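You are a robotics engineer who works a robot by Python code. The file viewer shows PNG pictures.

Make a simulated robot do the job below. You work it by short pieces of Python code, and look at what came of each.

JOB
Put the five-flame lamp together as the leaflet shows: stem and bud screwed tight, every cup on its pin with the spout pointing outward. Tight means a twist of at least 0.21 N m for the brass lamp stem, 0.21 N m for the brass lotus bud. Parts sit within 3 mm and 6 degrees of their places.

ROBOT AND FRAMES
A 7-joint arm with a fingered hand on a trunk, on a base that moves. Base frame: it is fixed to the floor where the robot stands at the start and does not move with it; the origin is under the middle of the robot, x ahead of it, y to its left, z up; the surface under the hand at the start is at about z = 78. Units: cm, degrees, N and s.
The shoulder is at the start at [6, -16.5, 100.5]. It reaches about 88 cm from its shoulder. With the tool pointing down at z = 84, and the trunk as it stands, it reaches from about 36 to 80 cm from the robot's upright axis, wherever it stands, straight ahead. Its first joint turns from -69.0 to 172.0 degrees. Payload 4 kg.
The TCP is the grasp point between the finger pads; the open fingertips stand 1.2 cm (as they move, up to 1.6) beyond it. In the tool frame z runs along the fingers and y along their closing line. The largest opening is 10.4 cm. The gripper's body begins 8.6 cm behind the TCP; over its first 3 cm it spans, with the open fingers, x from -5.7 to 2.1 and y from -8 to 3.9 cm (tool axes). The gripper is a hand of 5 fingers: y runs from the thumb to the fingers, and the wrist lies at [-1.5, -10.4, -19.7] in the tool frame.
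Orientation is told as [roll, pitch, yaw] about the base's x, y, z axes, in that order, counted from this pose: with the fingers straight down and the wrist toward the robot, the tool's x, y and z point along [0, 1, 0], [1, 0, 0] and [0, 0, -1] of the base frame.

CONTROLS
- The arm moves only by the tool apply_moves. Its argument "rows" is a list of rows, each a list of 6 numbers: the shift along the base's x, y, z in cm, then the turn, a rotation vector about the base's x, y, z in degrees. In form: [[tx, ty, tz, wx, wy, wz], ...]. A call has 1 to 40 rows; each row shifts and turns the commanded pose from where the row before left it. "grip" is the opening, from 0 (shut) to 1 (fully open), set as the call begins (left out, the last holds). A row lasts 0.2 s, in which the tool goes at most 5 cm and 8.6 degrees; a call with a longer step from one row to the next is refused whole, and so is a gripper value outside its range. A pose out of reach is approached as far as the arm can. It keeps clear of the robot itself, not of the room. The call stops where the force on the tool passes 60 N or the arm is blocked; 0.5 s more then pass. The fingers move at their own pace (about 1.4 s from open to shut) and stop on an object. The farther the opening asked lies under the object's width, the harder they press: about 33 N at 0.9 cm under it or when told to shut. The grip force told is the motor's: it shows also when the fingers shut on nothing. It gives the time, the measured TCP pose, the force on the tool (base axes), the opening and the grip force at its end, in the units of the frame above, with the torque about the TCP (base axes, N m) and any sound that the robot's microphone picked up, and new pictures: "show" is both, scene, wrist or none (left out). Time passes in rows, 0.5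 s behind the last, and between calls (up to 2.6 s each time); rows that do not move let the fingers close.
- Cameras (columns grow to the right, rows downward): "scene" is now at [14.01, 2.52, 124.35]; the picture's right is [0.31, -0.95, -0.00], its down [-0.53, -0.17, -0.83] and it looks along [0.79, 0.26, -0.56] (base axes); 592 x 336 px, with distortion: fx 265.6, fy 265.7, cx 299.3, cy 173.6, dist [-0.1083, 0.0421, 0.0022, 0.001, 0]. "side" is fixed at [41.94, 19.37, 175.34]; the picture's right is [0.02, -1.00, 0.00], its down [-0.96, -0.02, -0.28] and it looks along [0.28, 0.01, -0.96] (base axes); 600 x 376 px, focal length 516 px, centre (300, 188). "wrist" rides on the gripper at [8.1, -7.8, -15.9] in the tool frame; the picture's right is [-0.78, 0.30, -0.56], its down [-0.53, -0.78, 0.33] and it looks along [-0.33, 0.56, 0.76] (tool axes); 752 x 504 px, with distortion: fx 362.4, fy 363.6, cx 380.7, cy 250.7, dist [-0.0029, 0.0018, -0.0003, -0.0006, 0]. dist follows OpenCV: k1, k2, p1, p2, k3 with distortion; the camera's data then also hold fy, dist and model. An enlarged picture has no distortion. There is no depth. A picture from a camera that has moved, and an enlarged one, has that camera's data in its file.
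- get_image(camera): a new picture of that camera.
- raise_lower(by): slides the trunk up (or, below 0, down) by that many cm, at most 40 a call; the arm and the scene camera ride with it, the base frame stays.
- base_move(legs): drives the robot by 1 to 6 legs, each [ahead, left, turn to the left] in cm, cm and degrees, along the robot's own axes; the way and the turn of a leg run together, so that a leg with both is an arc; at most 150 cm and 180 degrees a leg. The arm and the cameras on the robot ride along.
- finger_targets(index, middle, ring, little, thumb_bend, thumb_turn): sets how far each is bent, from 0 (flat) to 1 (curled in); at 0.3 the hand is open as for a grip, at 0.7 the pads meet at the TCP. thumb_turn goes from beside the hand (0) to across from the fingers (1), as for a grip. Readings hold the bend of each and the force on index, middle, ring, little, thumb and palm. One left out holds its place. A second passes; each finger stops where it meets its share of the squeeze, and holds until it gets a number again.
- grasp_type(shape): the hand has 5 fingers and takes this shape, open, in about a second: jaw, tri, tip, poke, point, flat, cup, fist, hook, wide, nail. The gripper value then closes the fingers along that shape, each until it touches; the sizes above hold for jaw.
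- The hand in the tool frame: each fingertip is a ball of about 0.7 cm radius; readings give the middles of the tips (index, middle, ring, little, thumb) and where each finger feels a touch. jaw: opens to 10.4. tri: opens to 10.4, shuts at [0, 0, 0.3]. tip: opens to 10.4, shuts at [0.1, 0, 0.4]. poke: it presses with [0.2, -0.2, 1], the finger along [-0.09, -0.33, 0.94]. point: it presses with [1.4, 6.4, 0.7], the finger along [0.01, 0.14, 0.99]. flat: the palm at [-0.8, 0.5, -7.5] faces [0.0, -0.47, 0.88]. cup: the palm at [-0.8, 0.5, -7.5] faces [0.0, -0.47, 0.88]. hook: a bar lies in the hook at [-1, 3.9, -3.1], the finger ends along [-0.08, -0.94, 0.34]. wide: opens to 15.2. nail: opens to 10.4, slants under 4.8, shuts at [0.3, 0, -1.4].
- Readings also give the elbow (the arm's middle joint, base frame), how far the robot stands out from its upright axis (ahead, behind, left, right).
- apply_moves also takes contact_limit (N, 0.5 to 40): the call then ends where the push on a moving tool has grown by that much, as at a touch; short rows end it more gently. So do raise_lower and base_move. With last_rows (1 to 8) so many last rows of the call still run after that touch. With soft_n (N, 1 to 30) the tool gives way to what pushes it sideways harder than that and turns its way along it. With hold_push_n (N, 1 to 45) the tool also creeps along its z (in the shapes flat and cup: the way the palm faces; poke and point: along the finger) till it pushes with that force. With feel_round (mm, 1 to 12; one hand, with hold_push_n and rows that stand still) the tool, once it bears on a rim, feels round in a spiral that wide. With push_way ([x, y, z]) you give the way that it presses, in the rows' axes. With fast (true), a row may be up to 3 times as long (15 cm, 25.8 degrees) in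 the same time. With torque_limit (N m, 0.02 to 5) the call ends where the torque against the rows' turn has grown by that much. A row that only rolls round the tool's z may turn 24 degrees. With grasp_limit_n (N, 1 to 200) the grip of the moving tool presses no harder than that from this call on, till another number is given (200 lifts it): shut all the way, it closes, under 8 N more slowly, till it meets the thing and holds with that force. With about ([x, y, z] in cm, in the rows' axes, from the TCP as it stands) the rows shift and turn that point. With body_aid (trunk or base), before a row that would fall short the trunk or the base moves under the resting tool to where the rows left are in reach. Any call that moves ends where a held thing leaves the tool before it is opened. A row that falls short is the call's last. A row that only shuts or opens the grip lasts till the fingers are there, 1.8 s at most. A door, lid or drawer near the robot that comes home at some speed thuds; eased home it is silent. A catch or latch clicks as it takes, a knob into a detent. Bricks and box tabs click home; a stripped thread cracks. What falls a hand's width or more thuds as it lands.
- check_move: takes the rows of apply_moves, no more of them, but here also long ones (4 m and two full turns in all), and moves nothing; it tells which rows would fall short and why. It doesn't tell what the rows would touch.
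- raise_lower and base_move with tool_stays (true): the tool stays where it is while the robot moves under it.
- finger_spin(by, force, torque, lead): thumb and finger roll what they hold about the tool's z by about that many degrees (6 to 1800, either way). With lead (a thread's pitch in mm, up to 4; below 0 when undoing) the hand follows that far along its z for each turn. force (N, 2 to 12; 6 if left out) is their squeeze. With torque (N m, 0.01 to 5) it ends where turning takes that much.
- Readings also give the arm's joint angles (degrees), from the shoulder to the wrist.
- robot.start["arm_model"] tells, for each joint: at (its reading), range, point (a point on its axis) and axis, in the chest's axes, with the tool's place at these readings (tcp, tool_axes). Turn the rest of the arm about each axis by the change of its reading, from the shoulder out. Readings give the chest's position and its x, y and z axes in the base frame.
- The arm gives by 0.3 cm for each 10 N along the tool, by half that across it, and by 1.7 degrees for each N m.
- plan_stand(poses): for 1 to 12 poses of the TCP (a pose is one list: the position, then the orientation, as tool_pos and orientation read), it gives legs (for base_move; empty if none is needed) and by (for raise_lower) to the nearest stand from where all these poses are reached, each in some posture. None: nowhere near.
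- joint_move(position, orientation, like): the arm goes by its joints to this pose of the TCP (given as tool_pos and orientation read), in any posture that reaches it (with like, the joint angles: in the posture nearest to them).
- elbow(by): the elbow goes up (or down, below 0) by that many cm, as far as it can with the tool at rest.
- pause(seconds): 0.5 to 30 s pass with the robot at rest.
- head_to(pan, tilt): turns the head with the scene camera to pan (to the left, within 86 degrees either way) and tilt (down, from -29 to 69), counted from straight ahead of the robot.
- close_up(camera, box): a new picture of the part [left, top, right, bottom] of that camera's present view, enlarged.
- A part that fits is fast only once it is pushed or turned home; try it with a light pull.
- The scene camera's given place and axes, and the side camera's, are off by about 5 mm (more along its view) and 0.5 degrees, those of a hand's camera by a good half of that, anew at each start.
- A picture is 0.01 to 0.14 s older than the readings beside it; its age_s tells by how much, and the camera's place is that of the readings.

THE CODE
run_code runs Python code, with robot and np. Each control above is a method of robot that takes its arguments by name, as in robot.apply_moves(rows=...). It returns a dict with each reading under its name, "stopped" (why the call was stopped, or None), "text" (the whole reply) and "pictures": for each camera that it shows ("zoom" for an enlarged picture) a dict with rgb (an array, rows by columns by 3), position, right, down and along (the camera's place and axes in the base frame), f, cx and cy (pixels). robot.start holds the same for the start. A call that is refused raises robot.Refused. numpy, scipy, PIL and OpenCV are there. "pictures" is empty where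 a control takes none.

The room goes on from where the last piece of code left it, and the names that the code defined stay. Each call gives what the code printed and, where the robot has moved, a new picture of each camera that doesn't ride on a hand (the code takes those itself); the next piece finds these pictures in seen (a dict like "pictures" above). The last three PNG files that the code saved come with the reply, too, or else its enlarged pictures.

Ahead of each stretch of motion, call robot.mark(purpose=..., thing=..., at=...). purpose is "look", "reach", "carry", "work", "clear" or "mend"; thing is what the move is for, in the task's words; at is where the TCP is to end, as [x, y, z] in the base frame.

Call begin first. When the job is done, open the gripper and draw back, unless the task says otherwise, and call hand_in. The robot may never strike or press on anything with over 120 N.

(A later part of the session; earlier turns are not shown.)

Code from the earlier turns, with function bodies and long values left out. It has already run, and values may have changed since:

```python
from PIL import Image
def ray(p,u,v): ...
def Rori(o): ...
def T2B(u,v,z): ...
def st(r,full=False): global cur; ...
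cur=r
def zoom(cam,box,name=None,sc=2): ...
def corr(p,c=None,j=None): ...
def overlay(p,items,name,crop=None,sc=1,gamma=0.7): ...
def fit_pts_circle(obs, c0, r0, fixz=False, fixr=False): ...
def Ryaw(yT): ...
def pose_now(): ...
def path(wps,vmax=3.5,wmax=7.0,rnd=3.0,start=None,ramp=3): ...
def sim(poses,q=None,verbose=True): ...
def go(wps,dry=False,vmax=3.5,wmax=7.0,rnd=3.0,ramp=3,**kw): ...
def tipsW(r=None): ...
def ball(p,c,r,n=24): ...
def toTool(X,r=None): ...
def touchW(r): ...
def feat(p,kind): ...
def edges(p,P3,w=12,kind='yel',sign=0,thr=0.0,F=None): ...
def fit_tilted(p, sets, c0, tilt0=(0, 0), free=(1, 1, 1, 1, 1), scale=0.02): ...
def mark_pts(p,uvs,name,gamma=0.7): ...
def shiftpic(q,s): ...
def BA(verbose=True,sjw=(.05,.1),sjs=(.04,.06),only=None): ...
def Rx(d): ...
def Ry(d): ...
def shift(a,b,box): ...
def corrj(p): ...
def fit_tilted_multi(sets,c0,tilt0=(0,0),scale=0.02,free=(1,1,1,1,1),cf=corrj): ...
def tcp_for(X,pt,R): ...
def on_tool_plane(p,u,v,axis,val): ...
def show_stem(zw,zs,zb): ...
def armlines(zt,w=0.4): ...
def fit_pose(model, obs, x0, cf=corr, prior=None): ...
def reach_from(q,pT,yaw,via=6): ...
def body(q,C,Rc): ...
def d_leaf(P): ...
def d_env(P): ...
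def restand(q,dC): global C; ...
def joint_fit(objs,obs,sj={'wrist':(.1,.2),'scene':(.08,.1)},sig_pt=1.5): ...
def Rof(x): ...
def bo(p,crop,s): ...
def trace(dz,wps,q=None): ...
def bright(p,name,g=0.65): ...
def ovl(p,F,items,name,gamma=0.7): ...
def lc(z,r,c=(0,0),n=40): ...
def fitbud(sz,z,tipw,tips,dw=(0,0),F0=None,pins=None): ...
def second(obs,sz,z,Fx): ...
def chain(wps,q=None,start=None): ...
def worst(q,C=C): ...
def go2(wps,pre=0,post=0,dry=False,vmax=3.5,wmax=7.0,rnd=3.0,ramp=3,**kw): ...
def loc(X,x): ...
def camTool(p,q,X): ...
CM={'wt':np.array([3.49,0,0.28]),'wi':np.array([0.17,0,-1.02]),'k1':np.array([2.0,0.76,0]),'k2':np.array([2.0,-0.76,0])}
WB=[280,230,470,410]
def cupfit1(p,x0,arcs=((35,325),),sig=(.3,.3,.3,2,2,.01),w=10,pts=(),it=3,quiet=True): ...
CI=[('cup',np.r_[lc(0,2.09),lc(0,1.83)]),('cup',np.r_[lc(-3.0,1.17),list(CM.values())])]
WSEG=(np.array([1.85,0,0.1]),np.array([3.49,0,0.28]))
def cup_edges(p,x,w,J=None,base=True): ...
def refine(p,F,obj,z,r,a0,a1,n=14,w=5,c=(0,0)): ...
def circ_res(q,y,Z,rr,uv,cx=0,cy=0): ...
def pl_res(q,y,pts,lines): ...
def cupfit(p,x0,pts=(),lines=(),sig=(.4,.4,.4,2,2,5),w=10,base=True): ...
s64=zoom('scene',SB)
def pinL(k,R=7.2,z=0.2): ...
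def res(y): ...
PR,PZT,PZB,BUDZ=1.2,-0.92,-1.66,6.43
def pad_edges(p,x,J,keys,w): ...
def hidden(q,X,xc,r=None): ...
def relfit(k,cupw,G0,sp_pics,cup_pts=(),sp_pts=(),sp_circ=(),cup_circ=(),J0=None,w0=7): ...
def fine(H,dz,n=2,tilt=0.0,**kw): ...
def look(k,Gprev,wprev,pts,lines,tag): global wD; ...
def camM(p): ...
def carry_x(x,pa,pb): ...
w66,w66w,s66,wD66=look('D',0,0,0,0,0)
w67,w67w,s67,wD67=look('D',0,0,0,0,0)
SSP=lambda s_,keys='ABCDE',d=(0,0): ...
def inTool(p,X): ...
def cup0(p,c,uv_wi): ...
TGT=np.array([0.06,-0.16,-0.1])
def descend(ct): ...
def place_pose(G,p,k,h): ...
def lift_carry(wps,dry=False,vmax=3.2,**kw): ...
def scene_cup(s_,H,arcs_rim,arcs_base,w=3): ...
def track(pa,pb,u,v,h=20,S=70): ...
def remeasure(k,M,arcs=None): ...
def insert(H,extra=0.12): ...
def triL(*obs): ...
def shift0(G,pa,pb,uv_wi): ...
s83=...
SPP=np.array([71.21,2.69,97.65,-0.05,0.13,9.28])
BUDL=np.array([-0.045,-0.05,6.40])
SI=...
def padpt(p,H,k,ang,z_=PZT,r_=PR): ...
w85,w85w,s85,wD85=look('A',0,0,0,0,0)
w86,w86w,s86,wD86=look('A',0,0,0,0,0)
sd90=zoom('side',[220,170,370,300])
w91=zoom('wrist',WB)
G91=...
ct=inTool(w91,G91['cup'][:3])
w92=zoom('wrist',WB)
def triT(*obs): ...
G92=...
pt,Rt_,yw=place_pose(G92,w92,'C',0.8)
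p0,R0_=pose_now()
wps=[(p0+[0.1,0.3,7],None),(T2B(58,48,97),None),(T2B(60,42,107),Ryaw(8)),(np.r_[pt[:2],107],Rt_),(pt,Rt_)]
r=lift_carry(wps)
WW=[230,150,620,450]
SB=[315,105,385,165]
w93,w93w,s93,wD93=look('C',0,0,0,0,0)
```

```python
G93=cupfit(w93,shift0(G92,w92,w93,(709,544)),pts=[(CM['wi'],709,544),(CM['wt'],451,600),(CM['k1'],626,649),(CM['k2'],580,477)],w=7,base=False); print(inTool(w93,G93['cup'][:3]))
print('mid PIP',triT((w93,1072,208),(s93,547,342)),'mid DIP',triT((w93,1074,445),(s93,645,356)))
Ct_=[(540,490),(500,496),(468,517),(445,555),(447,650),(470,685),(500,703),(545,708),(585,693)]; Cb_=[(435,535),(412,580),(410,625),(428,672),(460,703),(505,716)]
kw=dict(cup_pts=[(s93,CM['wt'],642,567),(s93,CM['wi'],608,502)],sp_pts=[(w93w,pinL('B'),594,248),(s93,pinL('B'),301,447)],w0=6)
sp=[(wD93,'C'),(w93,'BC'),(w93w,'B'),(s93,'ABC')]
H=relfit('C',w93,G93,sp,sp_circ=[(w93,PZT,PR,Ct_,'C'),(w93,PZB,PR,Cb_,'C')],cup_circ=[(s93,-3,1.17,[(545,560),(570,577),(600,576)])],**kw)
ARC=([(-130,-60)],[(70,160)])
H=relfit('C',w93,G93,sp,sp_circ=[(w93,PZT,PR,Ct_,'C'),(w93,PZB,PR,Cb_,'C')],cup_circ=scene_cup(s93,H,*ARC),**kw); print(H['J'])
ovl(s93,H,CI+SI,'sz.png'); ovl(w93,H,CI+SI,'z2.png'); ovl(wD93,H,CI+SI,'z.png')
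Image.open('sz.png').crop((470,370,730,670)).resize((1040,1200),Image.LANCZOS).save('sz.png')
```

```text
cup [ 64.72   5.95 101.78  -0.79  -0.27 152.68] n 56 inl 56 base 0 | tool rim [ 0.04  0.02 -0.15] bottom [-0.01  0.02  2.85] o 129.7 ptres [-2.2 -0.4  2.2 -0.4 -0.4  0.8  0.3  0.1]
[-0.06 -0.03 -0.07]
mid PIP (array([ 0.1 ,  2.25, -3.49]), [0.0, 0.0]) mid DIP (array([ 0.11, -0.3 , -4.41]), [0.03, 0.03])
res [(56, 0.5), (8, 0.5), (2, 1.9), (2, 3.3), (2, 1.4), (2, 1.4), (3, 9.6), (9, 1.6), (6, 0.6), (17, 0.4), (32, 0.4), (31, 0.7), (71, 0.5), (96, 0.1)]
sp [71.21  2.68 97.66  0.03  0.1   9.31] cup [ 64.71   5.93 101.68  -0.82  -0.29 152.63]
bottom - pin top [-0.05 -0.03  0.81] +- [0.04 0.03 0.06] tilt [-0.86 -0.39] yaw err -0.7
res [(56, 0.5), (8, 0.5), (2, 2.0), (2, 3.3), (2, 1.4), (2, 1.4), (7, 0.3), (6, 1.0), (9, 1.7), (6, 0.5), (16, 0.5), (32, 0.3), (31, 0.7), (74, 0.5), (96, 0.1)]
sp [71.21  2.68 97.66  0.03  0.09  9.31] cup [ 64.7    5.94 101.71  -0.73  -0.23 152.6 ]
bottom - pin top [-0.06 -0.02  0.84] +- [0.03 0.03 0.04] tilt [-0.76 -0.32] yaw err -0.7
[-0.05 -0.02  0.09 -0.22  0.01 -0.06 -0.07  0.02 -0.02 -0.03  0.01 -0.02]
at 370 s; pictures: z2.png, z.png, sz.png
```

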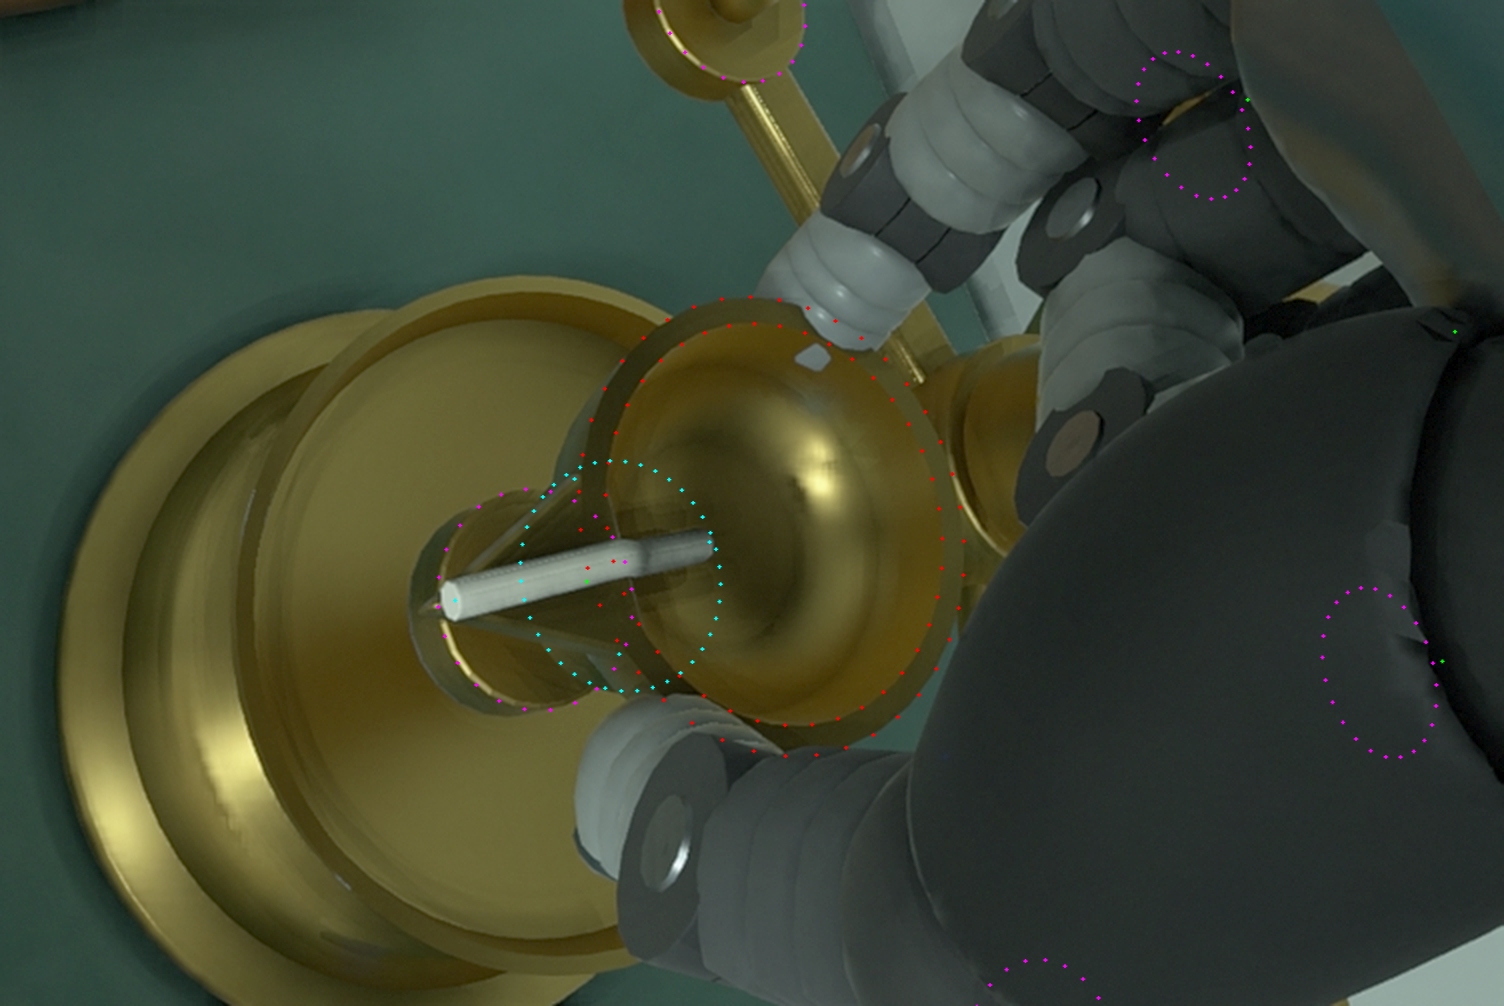

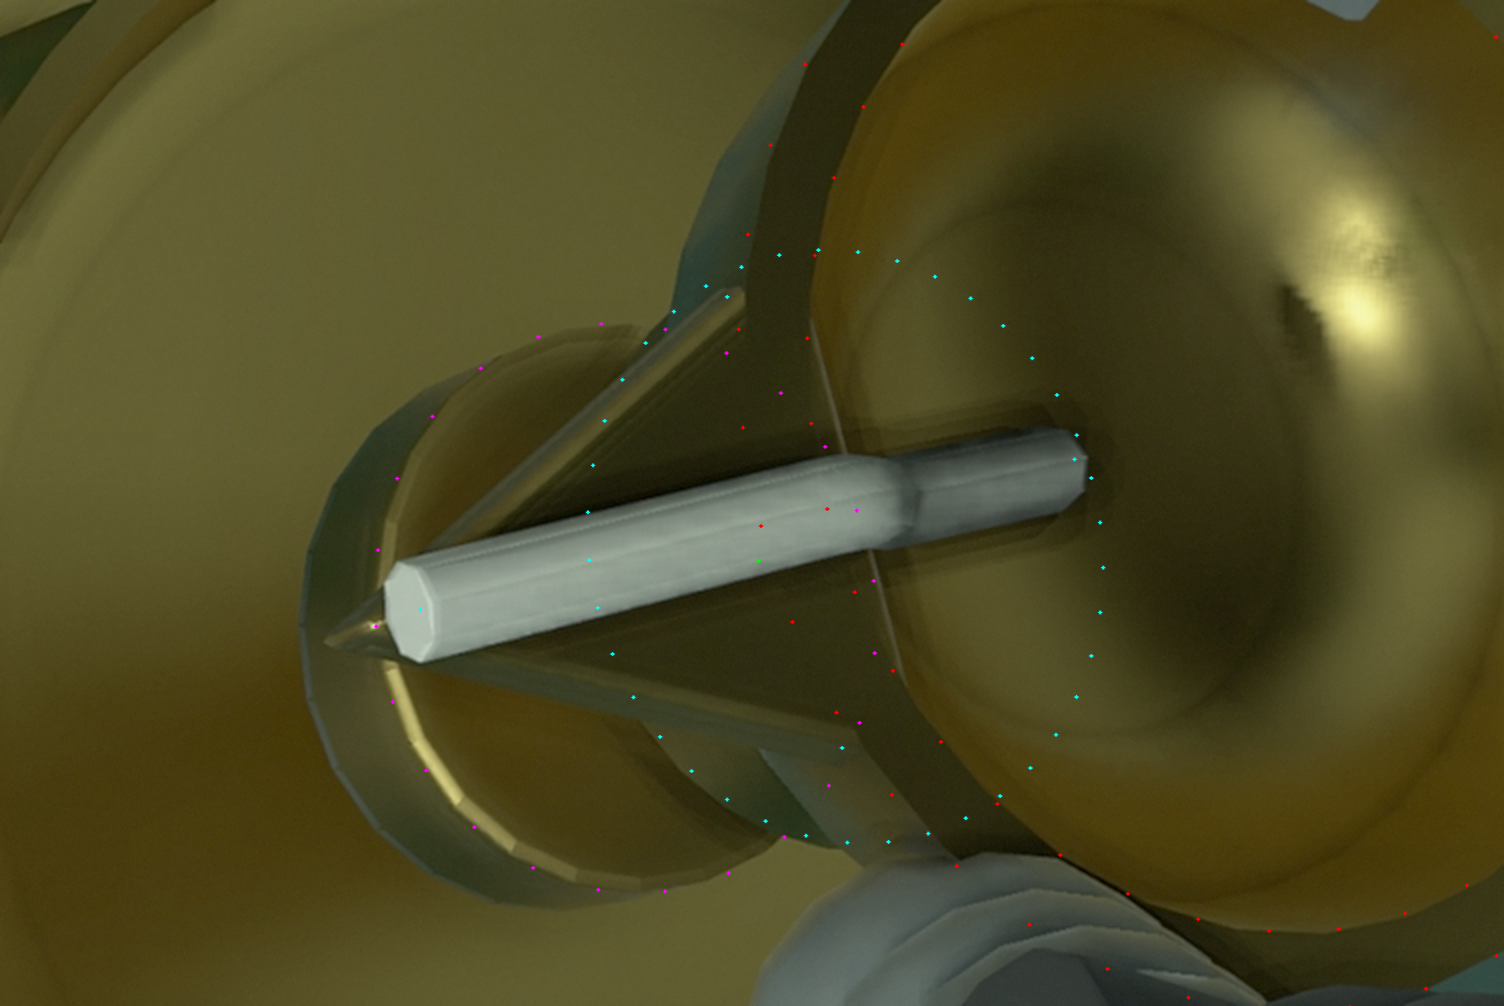

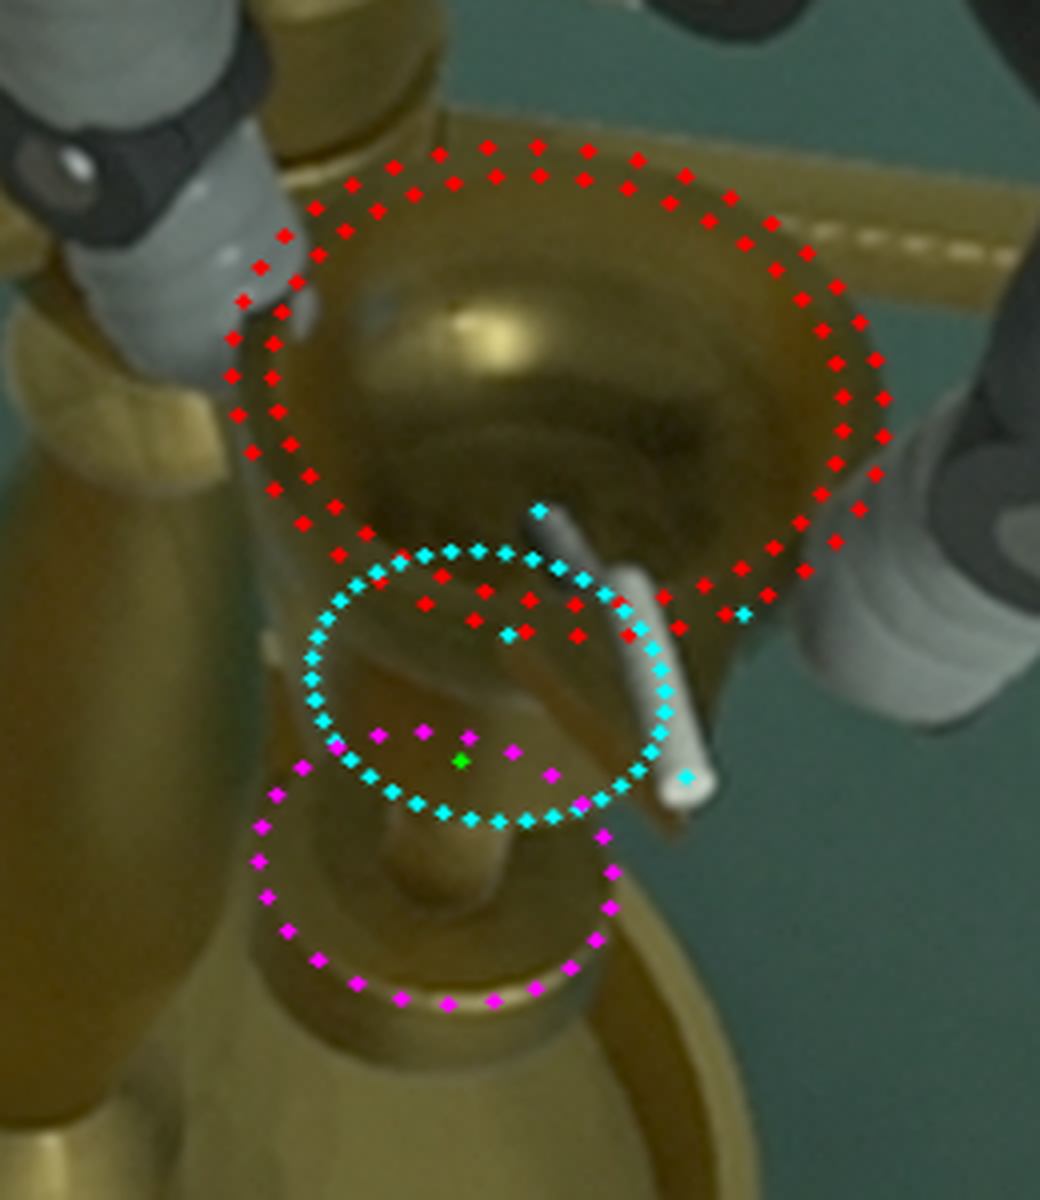

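```python
Bs=[(640,722),(675,768),(715,805),(780,836),(835,849)]
G93b=dict(G93); G93b['pts']=[p_ for p_ in G93['pts'] if p_[0] is not CM['wi'] and p_[0] is not CM['wt']]; G93b['lines']=[(WSEG,500,588),(WSEG,580,565)]
kw=dict(cup_pts=[],sp_pts=kw['sp_pts'],w0=6)
srim=[(691.5,470),(688,458),(678,441),(528,465),(531,478)]
H=relfit('C',w93,G93b,sp,sp_circ=[(w93,PZT,PR,Ct_,'C'),(w93,PZB,PR,Cb_,'C')],cup_circ=scene_cup(s93,H,[(-140,-70)],[(70,160)])+[(wD93,-3,1.17,Bs*2)],**kw)
ovl(s93,H,CI+SI,'sz.png'); ovl(wD93,H,CI+SI,'z.png')
Image.open('sz.png').crop((470,370,730,670)).resize((1040,1200),Image.LANCZOS).save('sz.png')
sd93=zoom('side',[355,145,425,215]); bright(sd93,'sd.png',.75)
```

```text
res [(56, 0.6), (6, 0.6), (2, 1.3), (2, 1.3), (7, 0.2), (6, 1.2), (10, 0.3), (9, 1.3), (6, 0.7), (18, 0.4), (32, 0.3), (31, 0.7), (74, 0.4), (96, 0.1)]
sp [71.21  2.68 97.65  0.01  0.1   9.29] cup [ 64.71   5.95 101.73  -1.03   0.63 152.5 ]
bottom - pin top [-0.1  -0.02  0.87] +- [0.02 0.02 0.04] tilt [-1.04  0.53] yaw err -0.8
at 370 s; pictures: z.png, sz.png, sd.png
```

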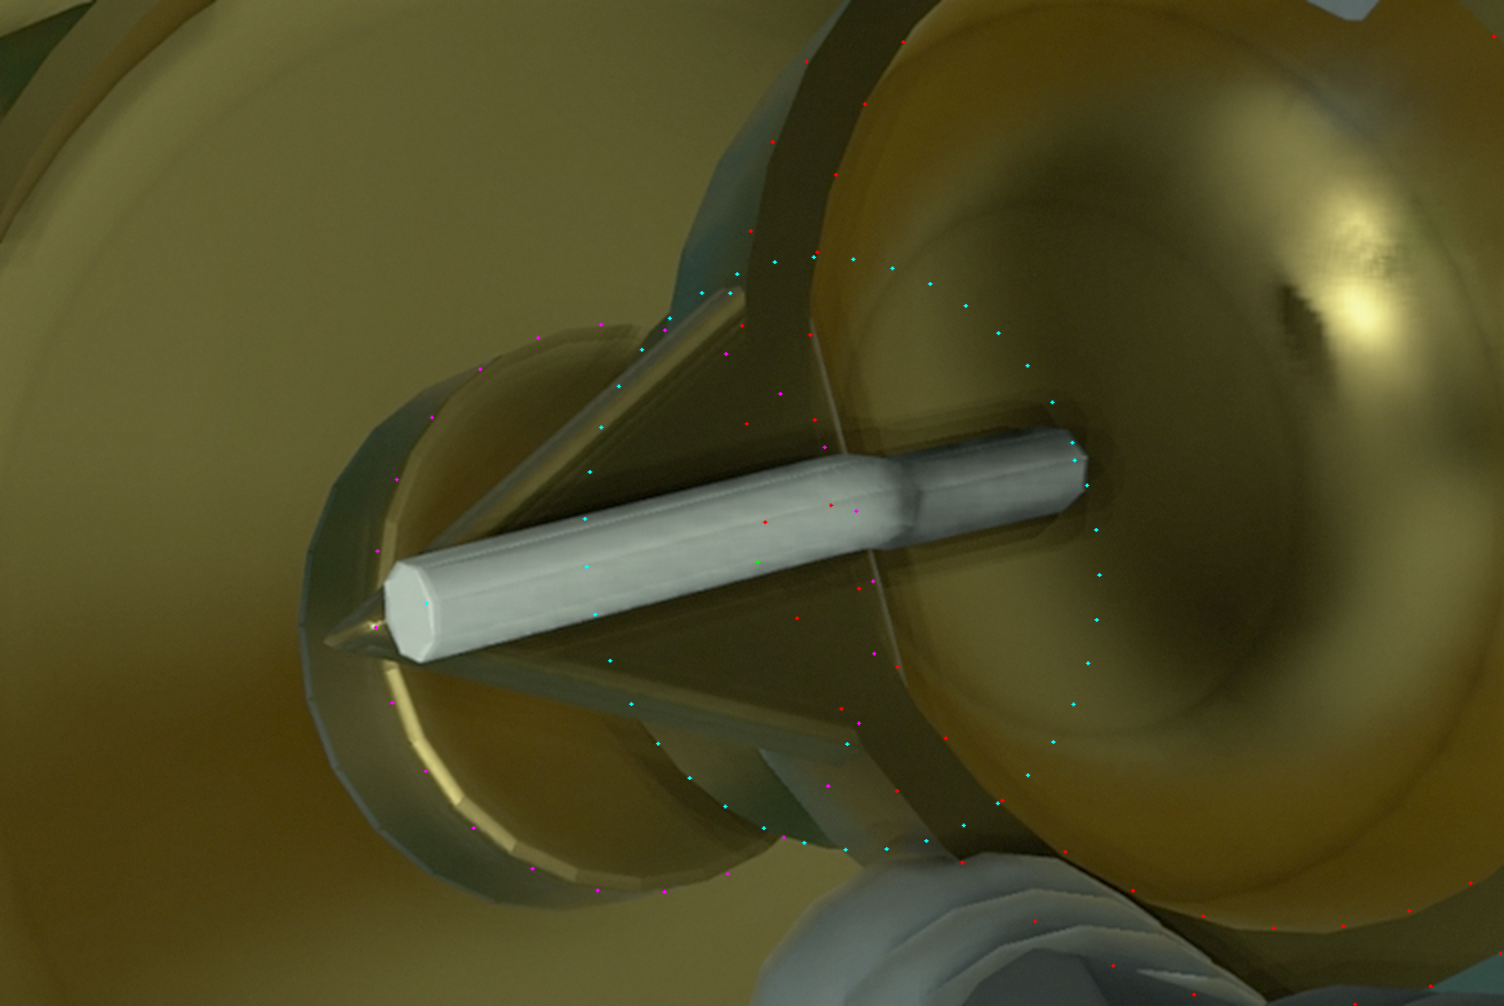

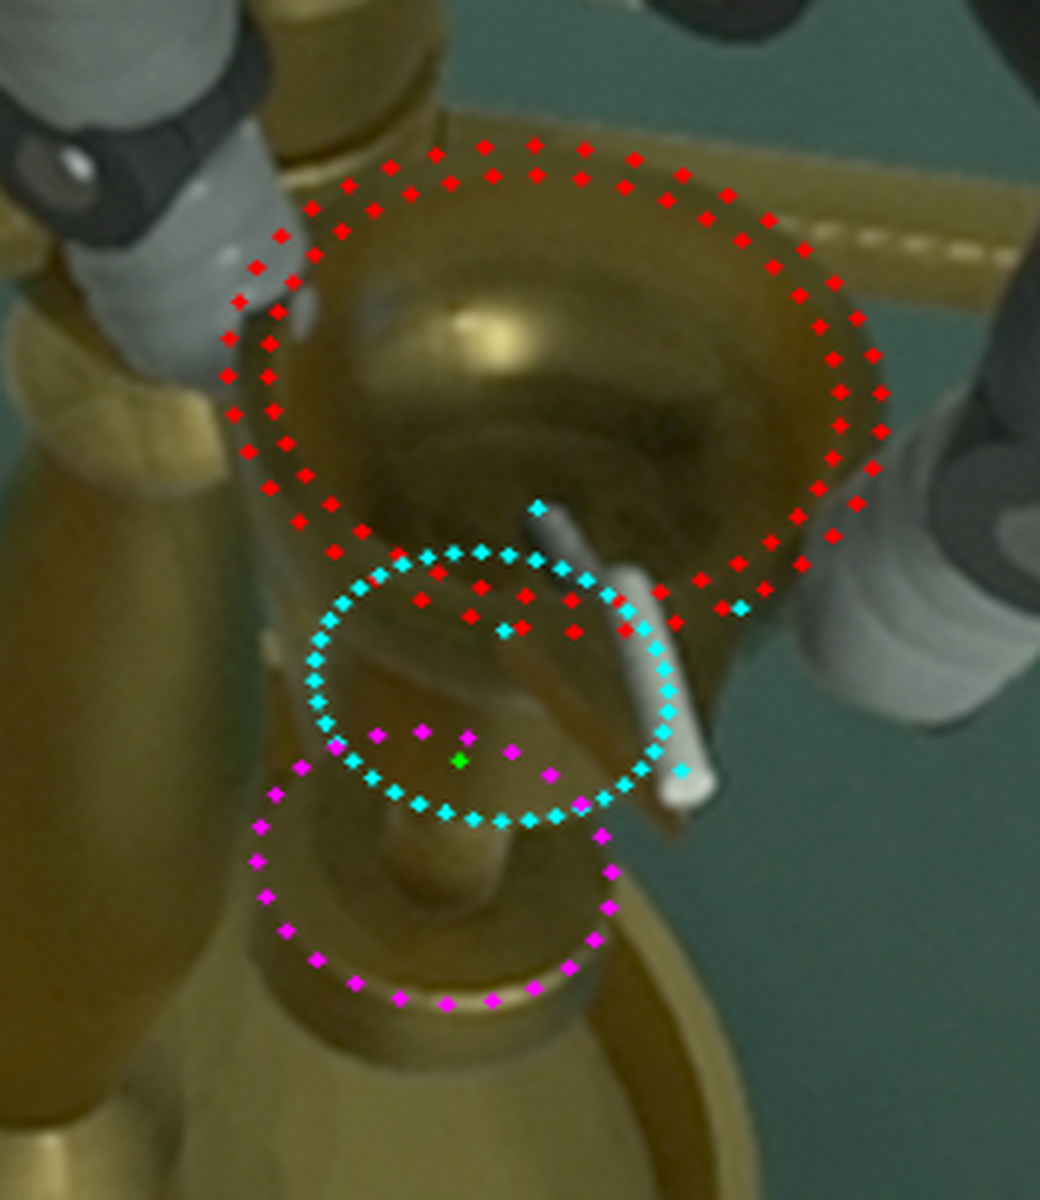

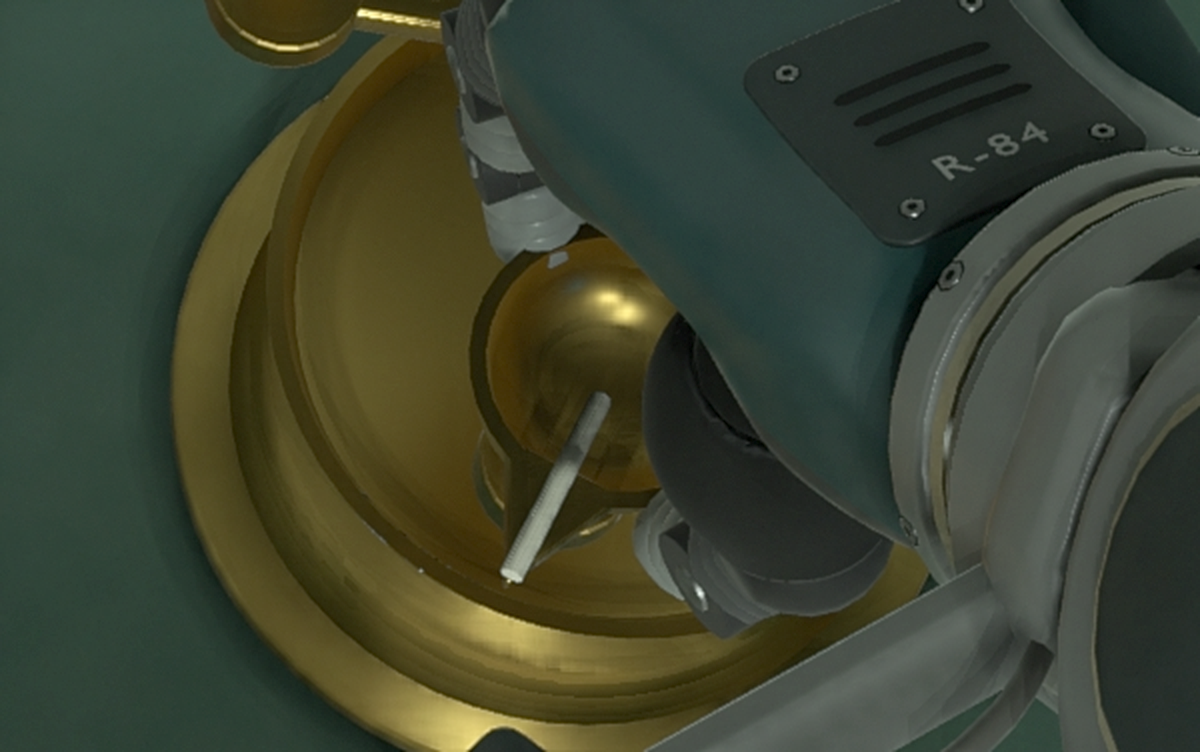

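```python
az=np.degrees(np.arctan2(*(((corr(w93)['position']-H['sp'][:3])@Rof(H['sp'])-pinL('C'))[[1,0]])))
ex=[padpt(w93,H,'C',az+55),padpt(w93,H,'C',az-35)]; print(ex[0][2:],ex[1][2:])
H['d']=np.array([-0.08,-0.025,0.85])
r=fine(H,-0.6,n=3,contact_limit=2.5)
w94,w94w,s94,wD94=look('C',0,0,0,0,0)
bright(w94,'z.png'); bright(wD94,'z2.png'); Image.fromarray((255*(s94['rgb']/255.)**.7).astype(np.uint8)).crop((470,370,730,670)).resize((1040,1200),Image.LANCZOS).save('sz.png')
```

```text
(509.8552934545905, 705.4010180024119) (441.5338453030639, 561.7764141956952)
t 371.2 stop None pos [64.86, 5.94, 100.99] T [ 59.16  27.25 100.99] ori [0.3, -0.1, 24.0] F [-0.8, 1.3, -0.5] M [0.02, 0.03, -0.01] gap 3.45 gf 6.4
   q [77.6, 64.0, -99.0, 84.9, 108.0, -36.4, -35.3] elbowT [ 23.94  10.04 132.44] ff [5.3, 0.0, 0.1, 0.0, 5.4, 0.0] clr 8.6
   extra {'touch': [[-0.19, 1.92, 0.34], None, None, None, [0.05, -2.07, 0.23]], "joints allow a turn about the tool's z of": [10.0, -130.0]}
at 371 s; pictures: scene, side, z.png, z2.png, sz.png
```

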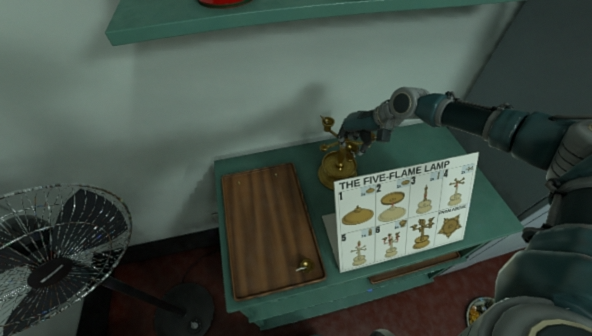

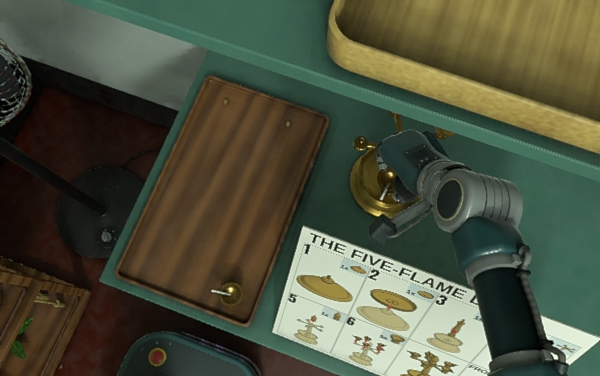

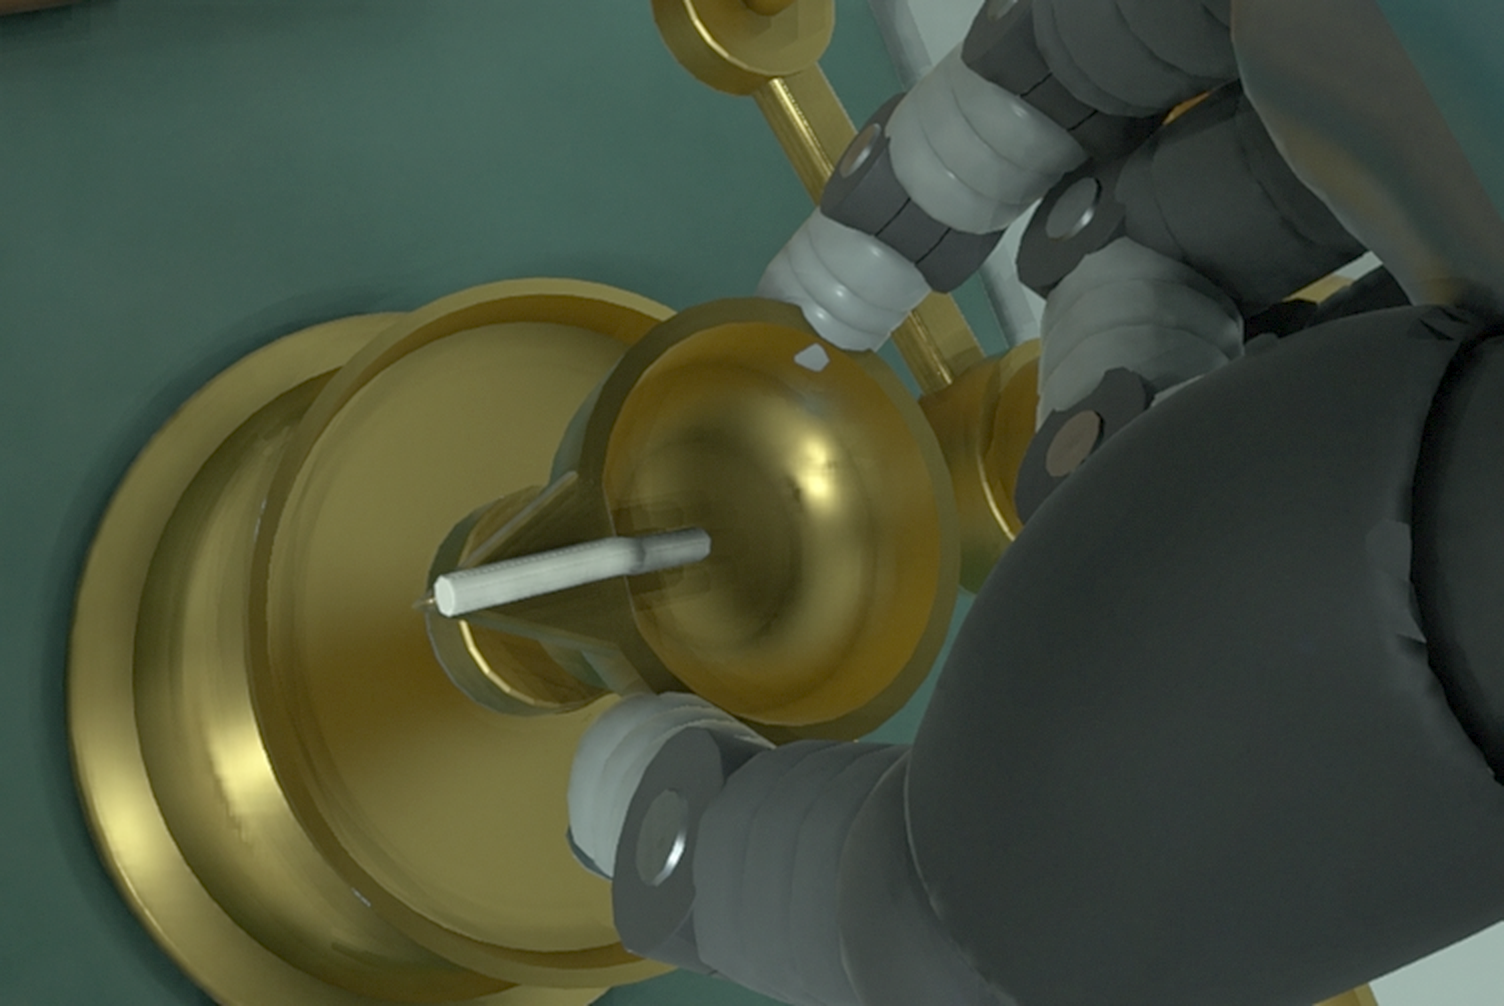

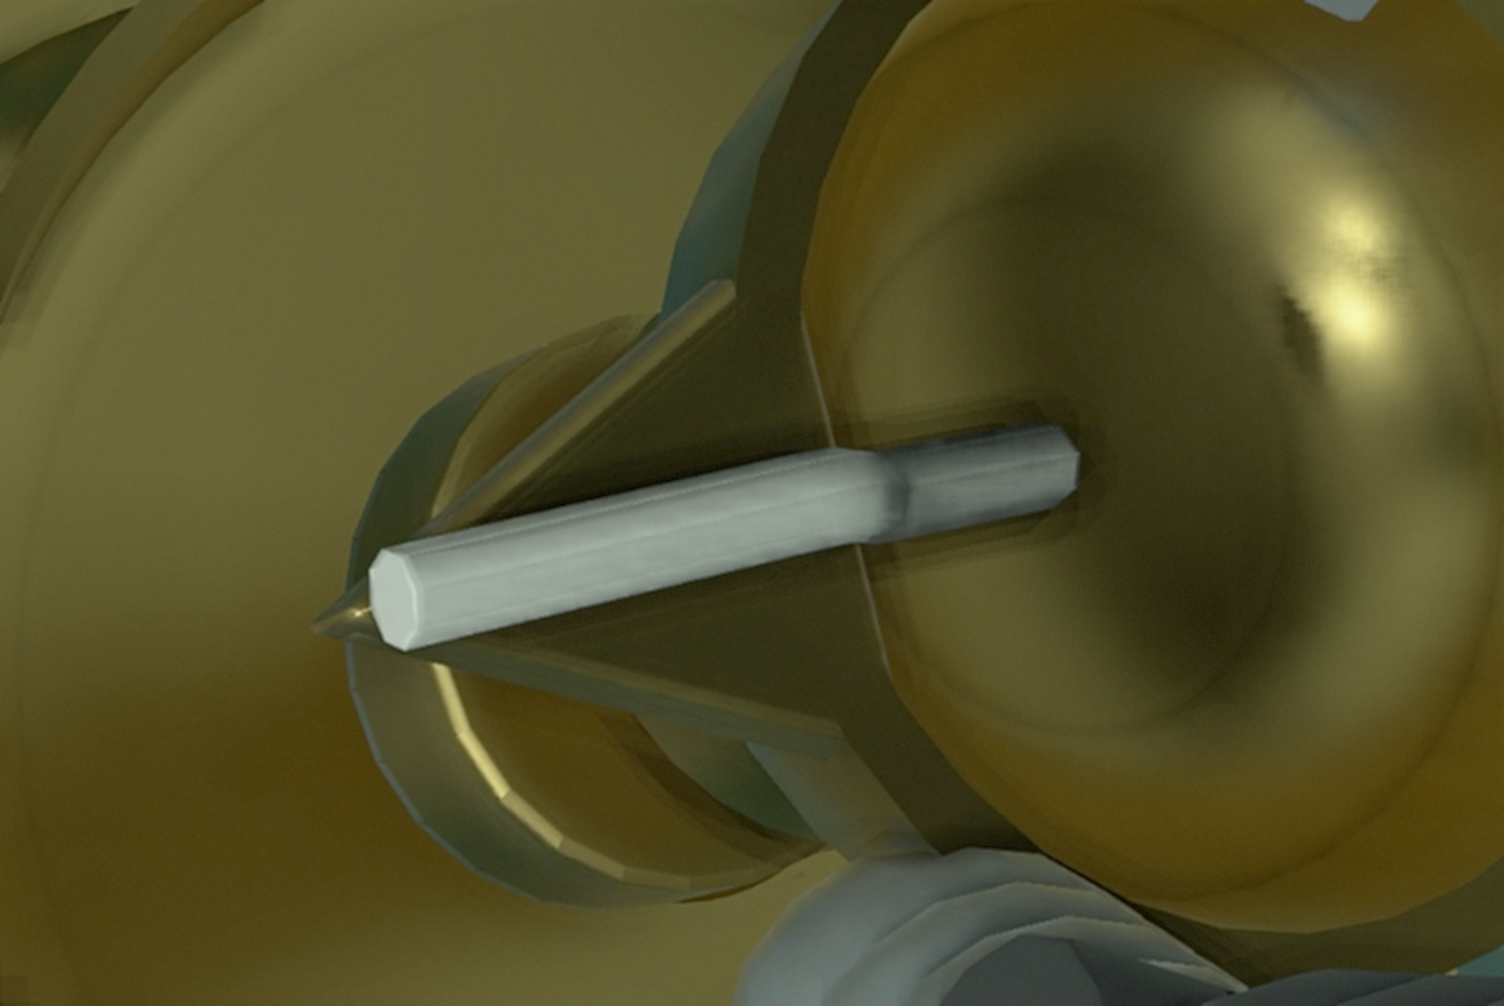

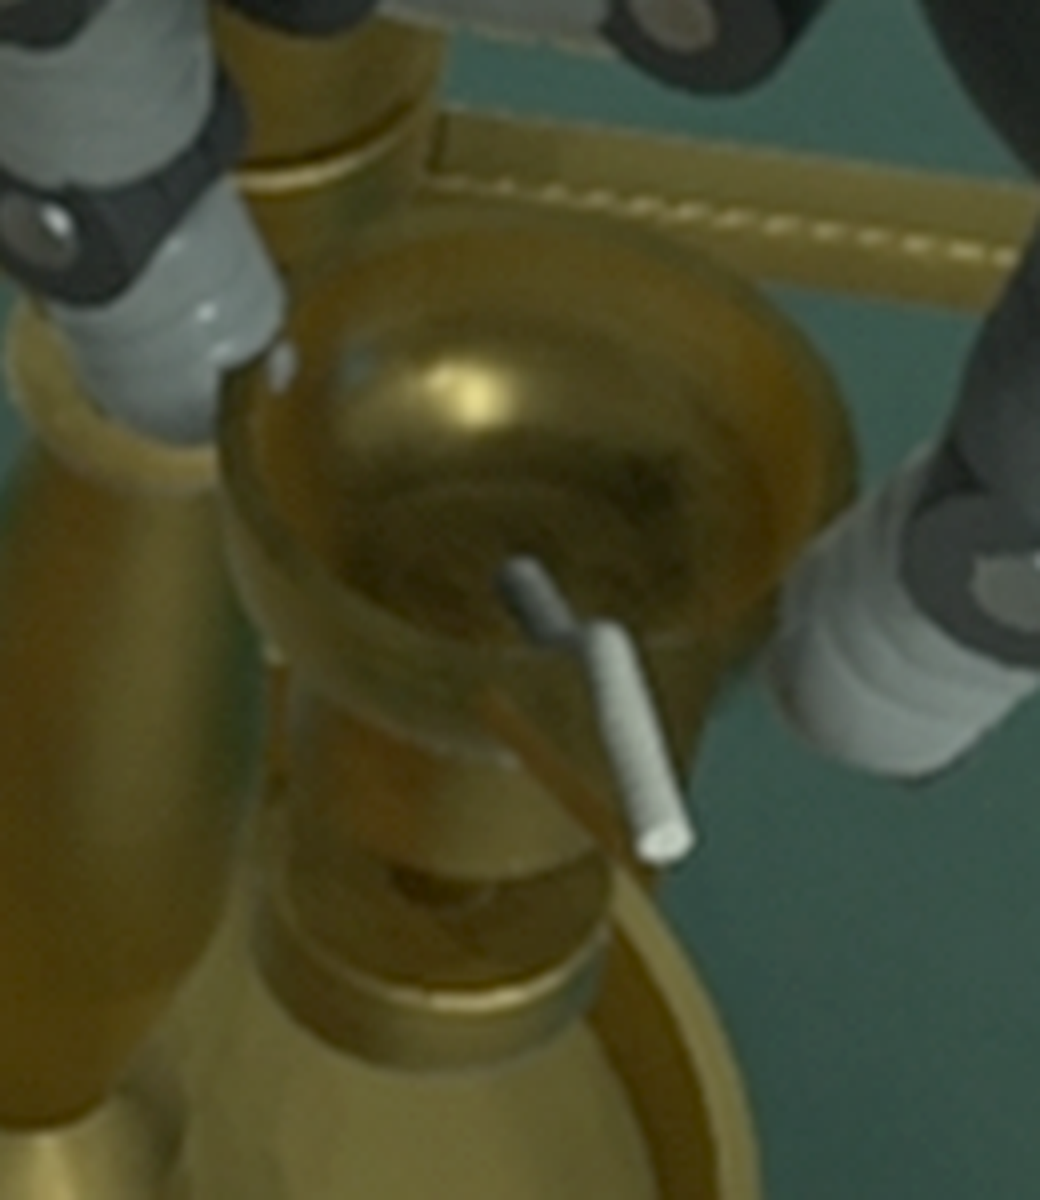

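```python
import inspect
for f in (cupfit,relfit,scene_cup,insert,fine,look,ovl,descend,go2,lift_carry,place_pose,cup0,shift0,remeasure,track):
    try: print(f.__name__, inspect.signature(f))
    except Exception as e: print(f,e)
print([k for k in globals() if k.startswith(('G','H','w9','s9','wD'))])
print(H.keys() if 'H' in globals() else None)
print(cur()['tool_pos'] if callable(cur) else cur.keys())
```

```text
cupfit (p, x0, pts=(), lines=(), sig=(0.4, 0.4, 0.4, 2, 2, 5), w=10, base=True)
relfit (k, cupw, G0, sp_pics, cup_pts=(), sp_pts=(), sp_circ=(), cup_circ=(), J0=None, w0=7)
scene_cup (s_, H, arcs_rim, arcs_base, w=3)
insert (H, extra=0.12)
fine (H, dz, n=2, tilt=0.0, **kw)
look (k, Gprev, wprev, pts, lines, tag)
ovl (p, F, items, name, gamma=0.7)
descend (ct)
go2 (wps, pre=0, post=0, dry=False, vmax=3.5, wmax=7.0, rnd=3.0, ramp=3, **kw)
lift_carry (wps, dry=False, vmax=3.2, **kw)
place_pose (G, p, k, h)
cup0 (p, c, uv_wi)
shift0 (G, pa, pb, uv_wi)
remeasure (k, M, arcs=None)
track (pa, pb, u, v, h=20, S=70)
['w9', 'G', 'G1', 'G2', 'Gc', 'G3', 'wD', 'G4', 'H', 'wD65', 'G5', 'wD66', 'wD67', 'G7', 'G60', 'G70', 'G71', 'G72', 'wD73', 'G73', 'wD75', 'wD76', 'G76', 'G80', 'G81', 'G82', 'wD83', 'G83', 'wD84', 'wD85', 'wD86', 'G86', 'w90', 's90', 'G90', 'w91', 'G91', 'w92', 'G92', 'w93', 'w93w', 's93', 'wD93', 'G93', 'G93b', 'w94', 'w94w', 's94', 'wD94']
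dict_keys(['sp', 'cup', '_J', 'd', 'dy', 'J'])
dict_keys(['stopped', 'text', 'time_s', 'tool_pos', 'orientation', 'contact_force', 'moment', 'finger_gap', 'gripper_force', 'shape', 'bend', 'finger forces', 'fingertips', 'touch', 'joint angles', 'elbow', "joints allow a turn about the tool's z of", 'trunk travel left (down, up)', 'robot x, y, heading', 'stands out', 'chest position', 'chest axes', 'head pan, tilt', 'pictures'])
at 371 s; pictures: none, as the robot has not moved
```

```python
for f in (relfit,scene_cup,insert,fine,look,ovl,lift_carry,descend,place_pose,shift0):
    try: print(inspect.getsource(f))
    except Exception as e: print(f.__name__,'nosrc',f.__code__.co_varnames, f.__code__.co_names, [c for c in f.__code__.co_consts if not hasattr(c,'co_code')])
print(CM); print(PZT,PZB,PR,WB,WW,SB)
def short(x,n=300): 
    s=repr(x); return s[:n]
for nm in ('kw','kw2','kw3','man','sp','Ct_','Cb_','Bs','srim'):
    v=globals()[nm]
    if isinstance(v,dict):
        print(nm,{k:(type(x).__name__,len(x) if hasattr(x,'__len__') else x) for k,x in v.items()})
    else: print(nm,type(v),len(v))
```

```text
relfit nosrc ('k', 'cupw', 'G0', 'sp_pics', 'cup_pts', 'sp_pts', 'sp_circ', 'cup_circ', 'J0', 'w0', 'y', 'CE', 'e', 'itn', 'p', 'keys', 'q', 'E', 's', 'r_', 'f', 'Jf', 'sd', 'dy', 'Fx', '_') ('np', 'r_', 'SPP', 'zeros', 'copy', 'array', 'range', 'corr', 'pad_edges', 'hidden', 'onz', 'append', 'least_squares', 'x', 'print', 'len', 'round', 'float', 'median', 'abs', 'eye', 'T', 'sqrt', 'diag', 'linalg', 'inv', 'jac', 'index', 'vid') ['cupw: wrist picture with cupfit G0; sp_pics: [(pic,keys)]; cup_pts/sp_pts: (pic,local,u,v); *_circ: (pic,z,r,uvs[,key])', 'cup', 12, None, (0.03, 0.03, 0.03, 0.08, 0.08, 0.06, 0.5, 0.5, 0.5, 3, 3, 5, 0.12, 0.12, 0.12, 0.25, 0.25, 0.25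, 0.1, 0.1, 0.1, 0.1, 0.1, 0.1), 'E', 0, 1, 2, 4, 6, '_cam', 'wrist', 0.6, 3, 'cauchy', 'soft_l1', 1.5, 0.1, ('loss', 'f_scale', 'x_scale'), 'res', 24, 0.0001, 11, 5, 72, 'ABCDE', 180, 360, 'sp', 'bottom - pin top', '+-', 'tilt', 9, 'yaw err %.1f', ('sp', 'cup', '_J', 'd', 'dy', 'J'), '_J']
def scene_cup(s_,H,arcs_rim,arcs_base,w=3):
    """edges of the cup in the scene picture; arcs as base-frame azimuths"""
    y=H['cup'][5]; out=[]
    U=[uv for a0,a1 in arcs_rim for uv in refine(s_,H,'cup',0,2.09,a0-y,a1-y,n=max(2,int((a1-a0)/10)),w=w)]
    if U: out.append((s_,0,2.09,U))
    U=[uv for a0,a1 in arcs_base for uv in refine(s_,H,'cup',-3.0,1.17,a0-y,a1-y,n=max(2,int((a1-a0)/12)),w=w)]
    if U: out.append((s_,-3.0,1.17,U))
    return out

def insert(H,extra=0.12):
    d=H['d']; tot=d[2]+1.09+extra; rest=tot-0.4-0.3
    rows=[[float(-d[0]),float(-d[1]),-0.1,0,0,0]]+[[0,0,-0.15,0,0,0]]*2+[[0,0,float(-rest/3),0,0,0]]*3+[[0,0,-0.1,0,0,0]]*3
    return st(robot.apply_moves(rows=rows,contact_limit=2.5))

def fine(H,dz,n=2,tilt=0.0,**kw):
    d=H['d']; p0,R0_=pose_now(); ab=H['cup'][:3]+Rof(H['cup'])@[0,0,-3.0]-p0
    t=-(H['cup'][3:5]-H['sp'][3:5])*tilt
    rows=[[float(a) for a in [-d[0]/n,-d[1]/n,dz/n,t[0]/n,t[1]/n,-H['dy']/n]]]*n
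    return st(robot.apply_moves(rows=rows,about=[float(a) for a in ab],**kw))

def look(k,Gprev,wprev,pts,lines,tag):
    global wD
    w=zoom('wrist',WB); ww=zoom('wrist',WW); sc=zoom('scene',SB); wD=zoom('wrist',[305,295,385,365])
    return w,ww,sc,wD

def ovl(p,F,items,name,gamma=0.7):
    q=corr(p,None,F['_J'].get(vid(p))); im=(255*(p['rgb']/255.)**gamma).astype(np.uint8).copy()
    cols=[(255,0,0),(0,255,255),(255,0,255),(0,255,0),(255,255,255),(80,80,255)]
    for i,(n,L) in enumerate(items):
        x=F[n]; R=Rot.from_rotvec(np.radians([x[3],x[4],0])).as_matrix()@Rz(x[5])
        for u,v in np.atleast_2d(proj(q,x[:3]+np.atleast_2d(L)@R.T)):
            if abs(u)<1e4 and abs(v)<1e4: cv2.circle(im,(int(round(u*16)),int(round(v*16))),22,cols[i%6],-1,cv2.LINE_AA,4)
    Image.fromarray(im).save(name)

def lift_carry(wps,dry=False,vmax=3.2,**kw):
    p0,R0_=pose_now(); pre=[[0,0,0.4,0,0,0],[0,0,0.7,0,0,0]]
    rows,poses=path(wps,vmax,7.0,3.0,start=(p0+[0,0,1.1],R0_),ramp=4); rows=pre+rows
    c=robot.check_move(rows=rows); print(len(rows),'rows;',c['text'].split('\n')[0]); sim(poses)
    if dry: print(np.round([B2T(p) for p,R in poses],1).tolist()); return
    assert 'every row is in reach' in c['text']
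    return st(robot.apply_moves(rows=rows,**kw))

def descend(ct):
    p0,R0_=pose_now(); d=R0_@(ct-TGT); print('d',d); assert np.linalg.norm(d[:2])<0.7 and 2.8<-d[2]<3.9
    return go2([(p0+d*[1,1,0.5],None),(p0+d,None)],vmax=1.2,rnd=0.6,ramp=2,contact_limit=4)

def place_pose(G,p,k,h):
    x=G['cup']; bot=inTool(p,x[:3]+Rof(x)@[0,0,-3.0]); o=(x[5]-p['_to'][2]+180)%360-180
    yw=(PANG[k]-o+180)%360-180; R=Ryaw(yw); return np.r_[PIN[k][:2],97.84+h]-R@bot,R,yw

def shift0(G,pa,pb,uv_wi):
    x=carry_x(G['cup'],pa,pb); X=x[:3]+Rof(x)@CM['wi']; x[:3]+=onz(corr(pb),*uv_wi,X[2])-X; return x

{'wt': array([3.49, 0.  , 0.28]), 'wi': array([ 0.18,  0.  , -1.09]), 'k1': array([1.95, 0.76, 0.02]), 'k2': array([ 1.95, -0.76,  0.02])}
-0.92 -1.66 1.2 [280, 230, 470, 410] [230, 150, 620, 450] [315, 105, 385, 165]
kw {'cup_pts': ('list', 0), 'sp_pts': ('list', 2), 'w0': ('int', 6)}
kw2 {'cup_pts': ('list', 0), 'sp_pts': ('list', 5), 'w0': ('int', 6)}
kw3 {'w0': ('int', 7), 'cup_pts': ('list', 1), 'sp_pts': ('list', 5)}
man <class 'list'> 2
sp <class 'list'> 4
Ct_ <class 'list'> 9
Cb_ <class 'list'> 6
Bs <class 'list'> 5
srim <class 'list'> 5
at 371 s; pictures: none, as the robot has not moved
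```

```python
def sh(x,d=0):
    if isinstance(x,dict): return '{pic}' if 'rgb' in x else {k:sh(v) for k,v in x.items()}
    if isinstance(x,(list,tuple)): return [sh(a) for a in x[:6]]
    return x
for nm in ('kw','kw2','kw3','man','sp','Ct_','Cb_','Bs','srim','ARC'): print(nm,sh(globals()[nm]))
bright(w94,'/tmp/a.png',0.7); bright(wD94,'/tmp/b.png',0.7); bright(s94,'/tmp/c.png',0.7)
```

```text
kw {'cup_pts': [], 'sp_pts': [['{pic}', array([2.22, 6.85, 0.2 ]), 594, 248], ['{pic}', array([2.22, 6.85, 0.2 ]), 301, 447]], 'w0': 6}
kw2 {'cup_pts': [], 'sp_pts': [['{pic}', array([2.22, 6.85, 0.2 ]), 305, 489], ['{pic}', array([-5.82,  4.23,  0.2 ]), 614, 613], ['{pic}', array([-0.04, -0.05,  6.4 ]), 587, 226], ['{pic}', array([ 6.92,  1.17, -0.92]), 484.5379825472103, 712.840136862856], ['{pic}', array([ 8.3 ,  0.48, -0.92]), 434.69399987843434, 573.2277931907014]], 'w0': 6}
kw3 {'w0': 7, 'cup_pts': [['{pic}', array([ 0.18,  0.  , -1.09]), 354.5, 192.5]], 'sp_pts': [['{pic}', array([2.22, 6.85, 0.2 ]), 305.0204930808395, 489.0584742985666], ['{pic}', array([-5.82,  4.23,  0.2 ]), 613.9287867993116, 612.9902219353244], ['{pic}', array([-0.04, -0.05,  6.4 ]), 586.9624959118664, 226.0195599514991], ['{pic}', array([ 6.92,  1.17, -0.92]), 486.9750654041038, 701.5885265837727], ['{pic}', array([ 8.3 ,  0.48, -0.92]), 434.97422688391606, 563.6616433300809]]}
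man [['{pic}', 0, 2.09, [[360, 113], [380, 114.5], [425, 138], [437.5, 153.8], [442, 170]]], ['{pic}', -3, 1.17, [[397.7, 257.5], [391, 270], [383.7, 274.5]]]]
sp [['{pic}', 'C'], ['{pic}', 'BC'], ['{pic}', 'B'], ['{pic}', 'ABC']]
Ct_ [[540, 490], [500, 496], [468, 517], [445, 555], [447, 650], [470, 685]]
Cb_ [[435, 535], [412, 580], [410, 625], [428, 672], [460, 703], [505, 716]]
Bs [[640, 722], [675, 768], [715, 805], [780, 836], [835, 849]]
srim [[691.5, 470], [688, 458], [678, 441], [528, 465], [531, 478]]
ARC [[[-130, -60]], [[70, 160]]]
at 371 s; pictures: a.png, b.png, c.png
```

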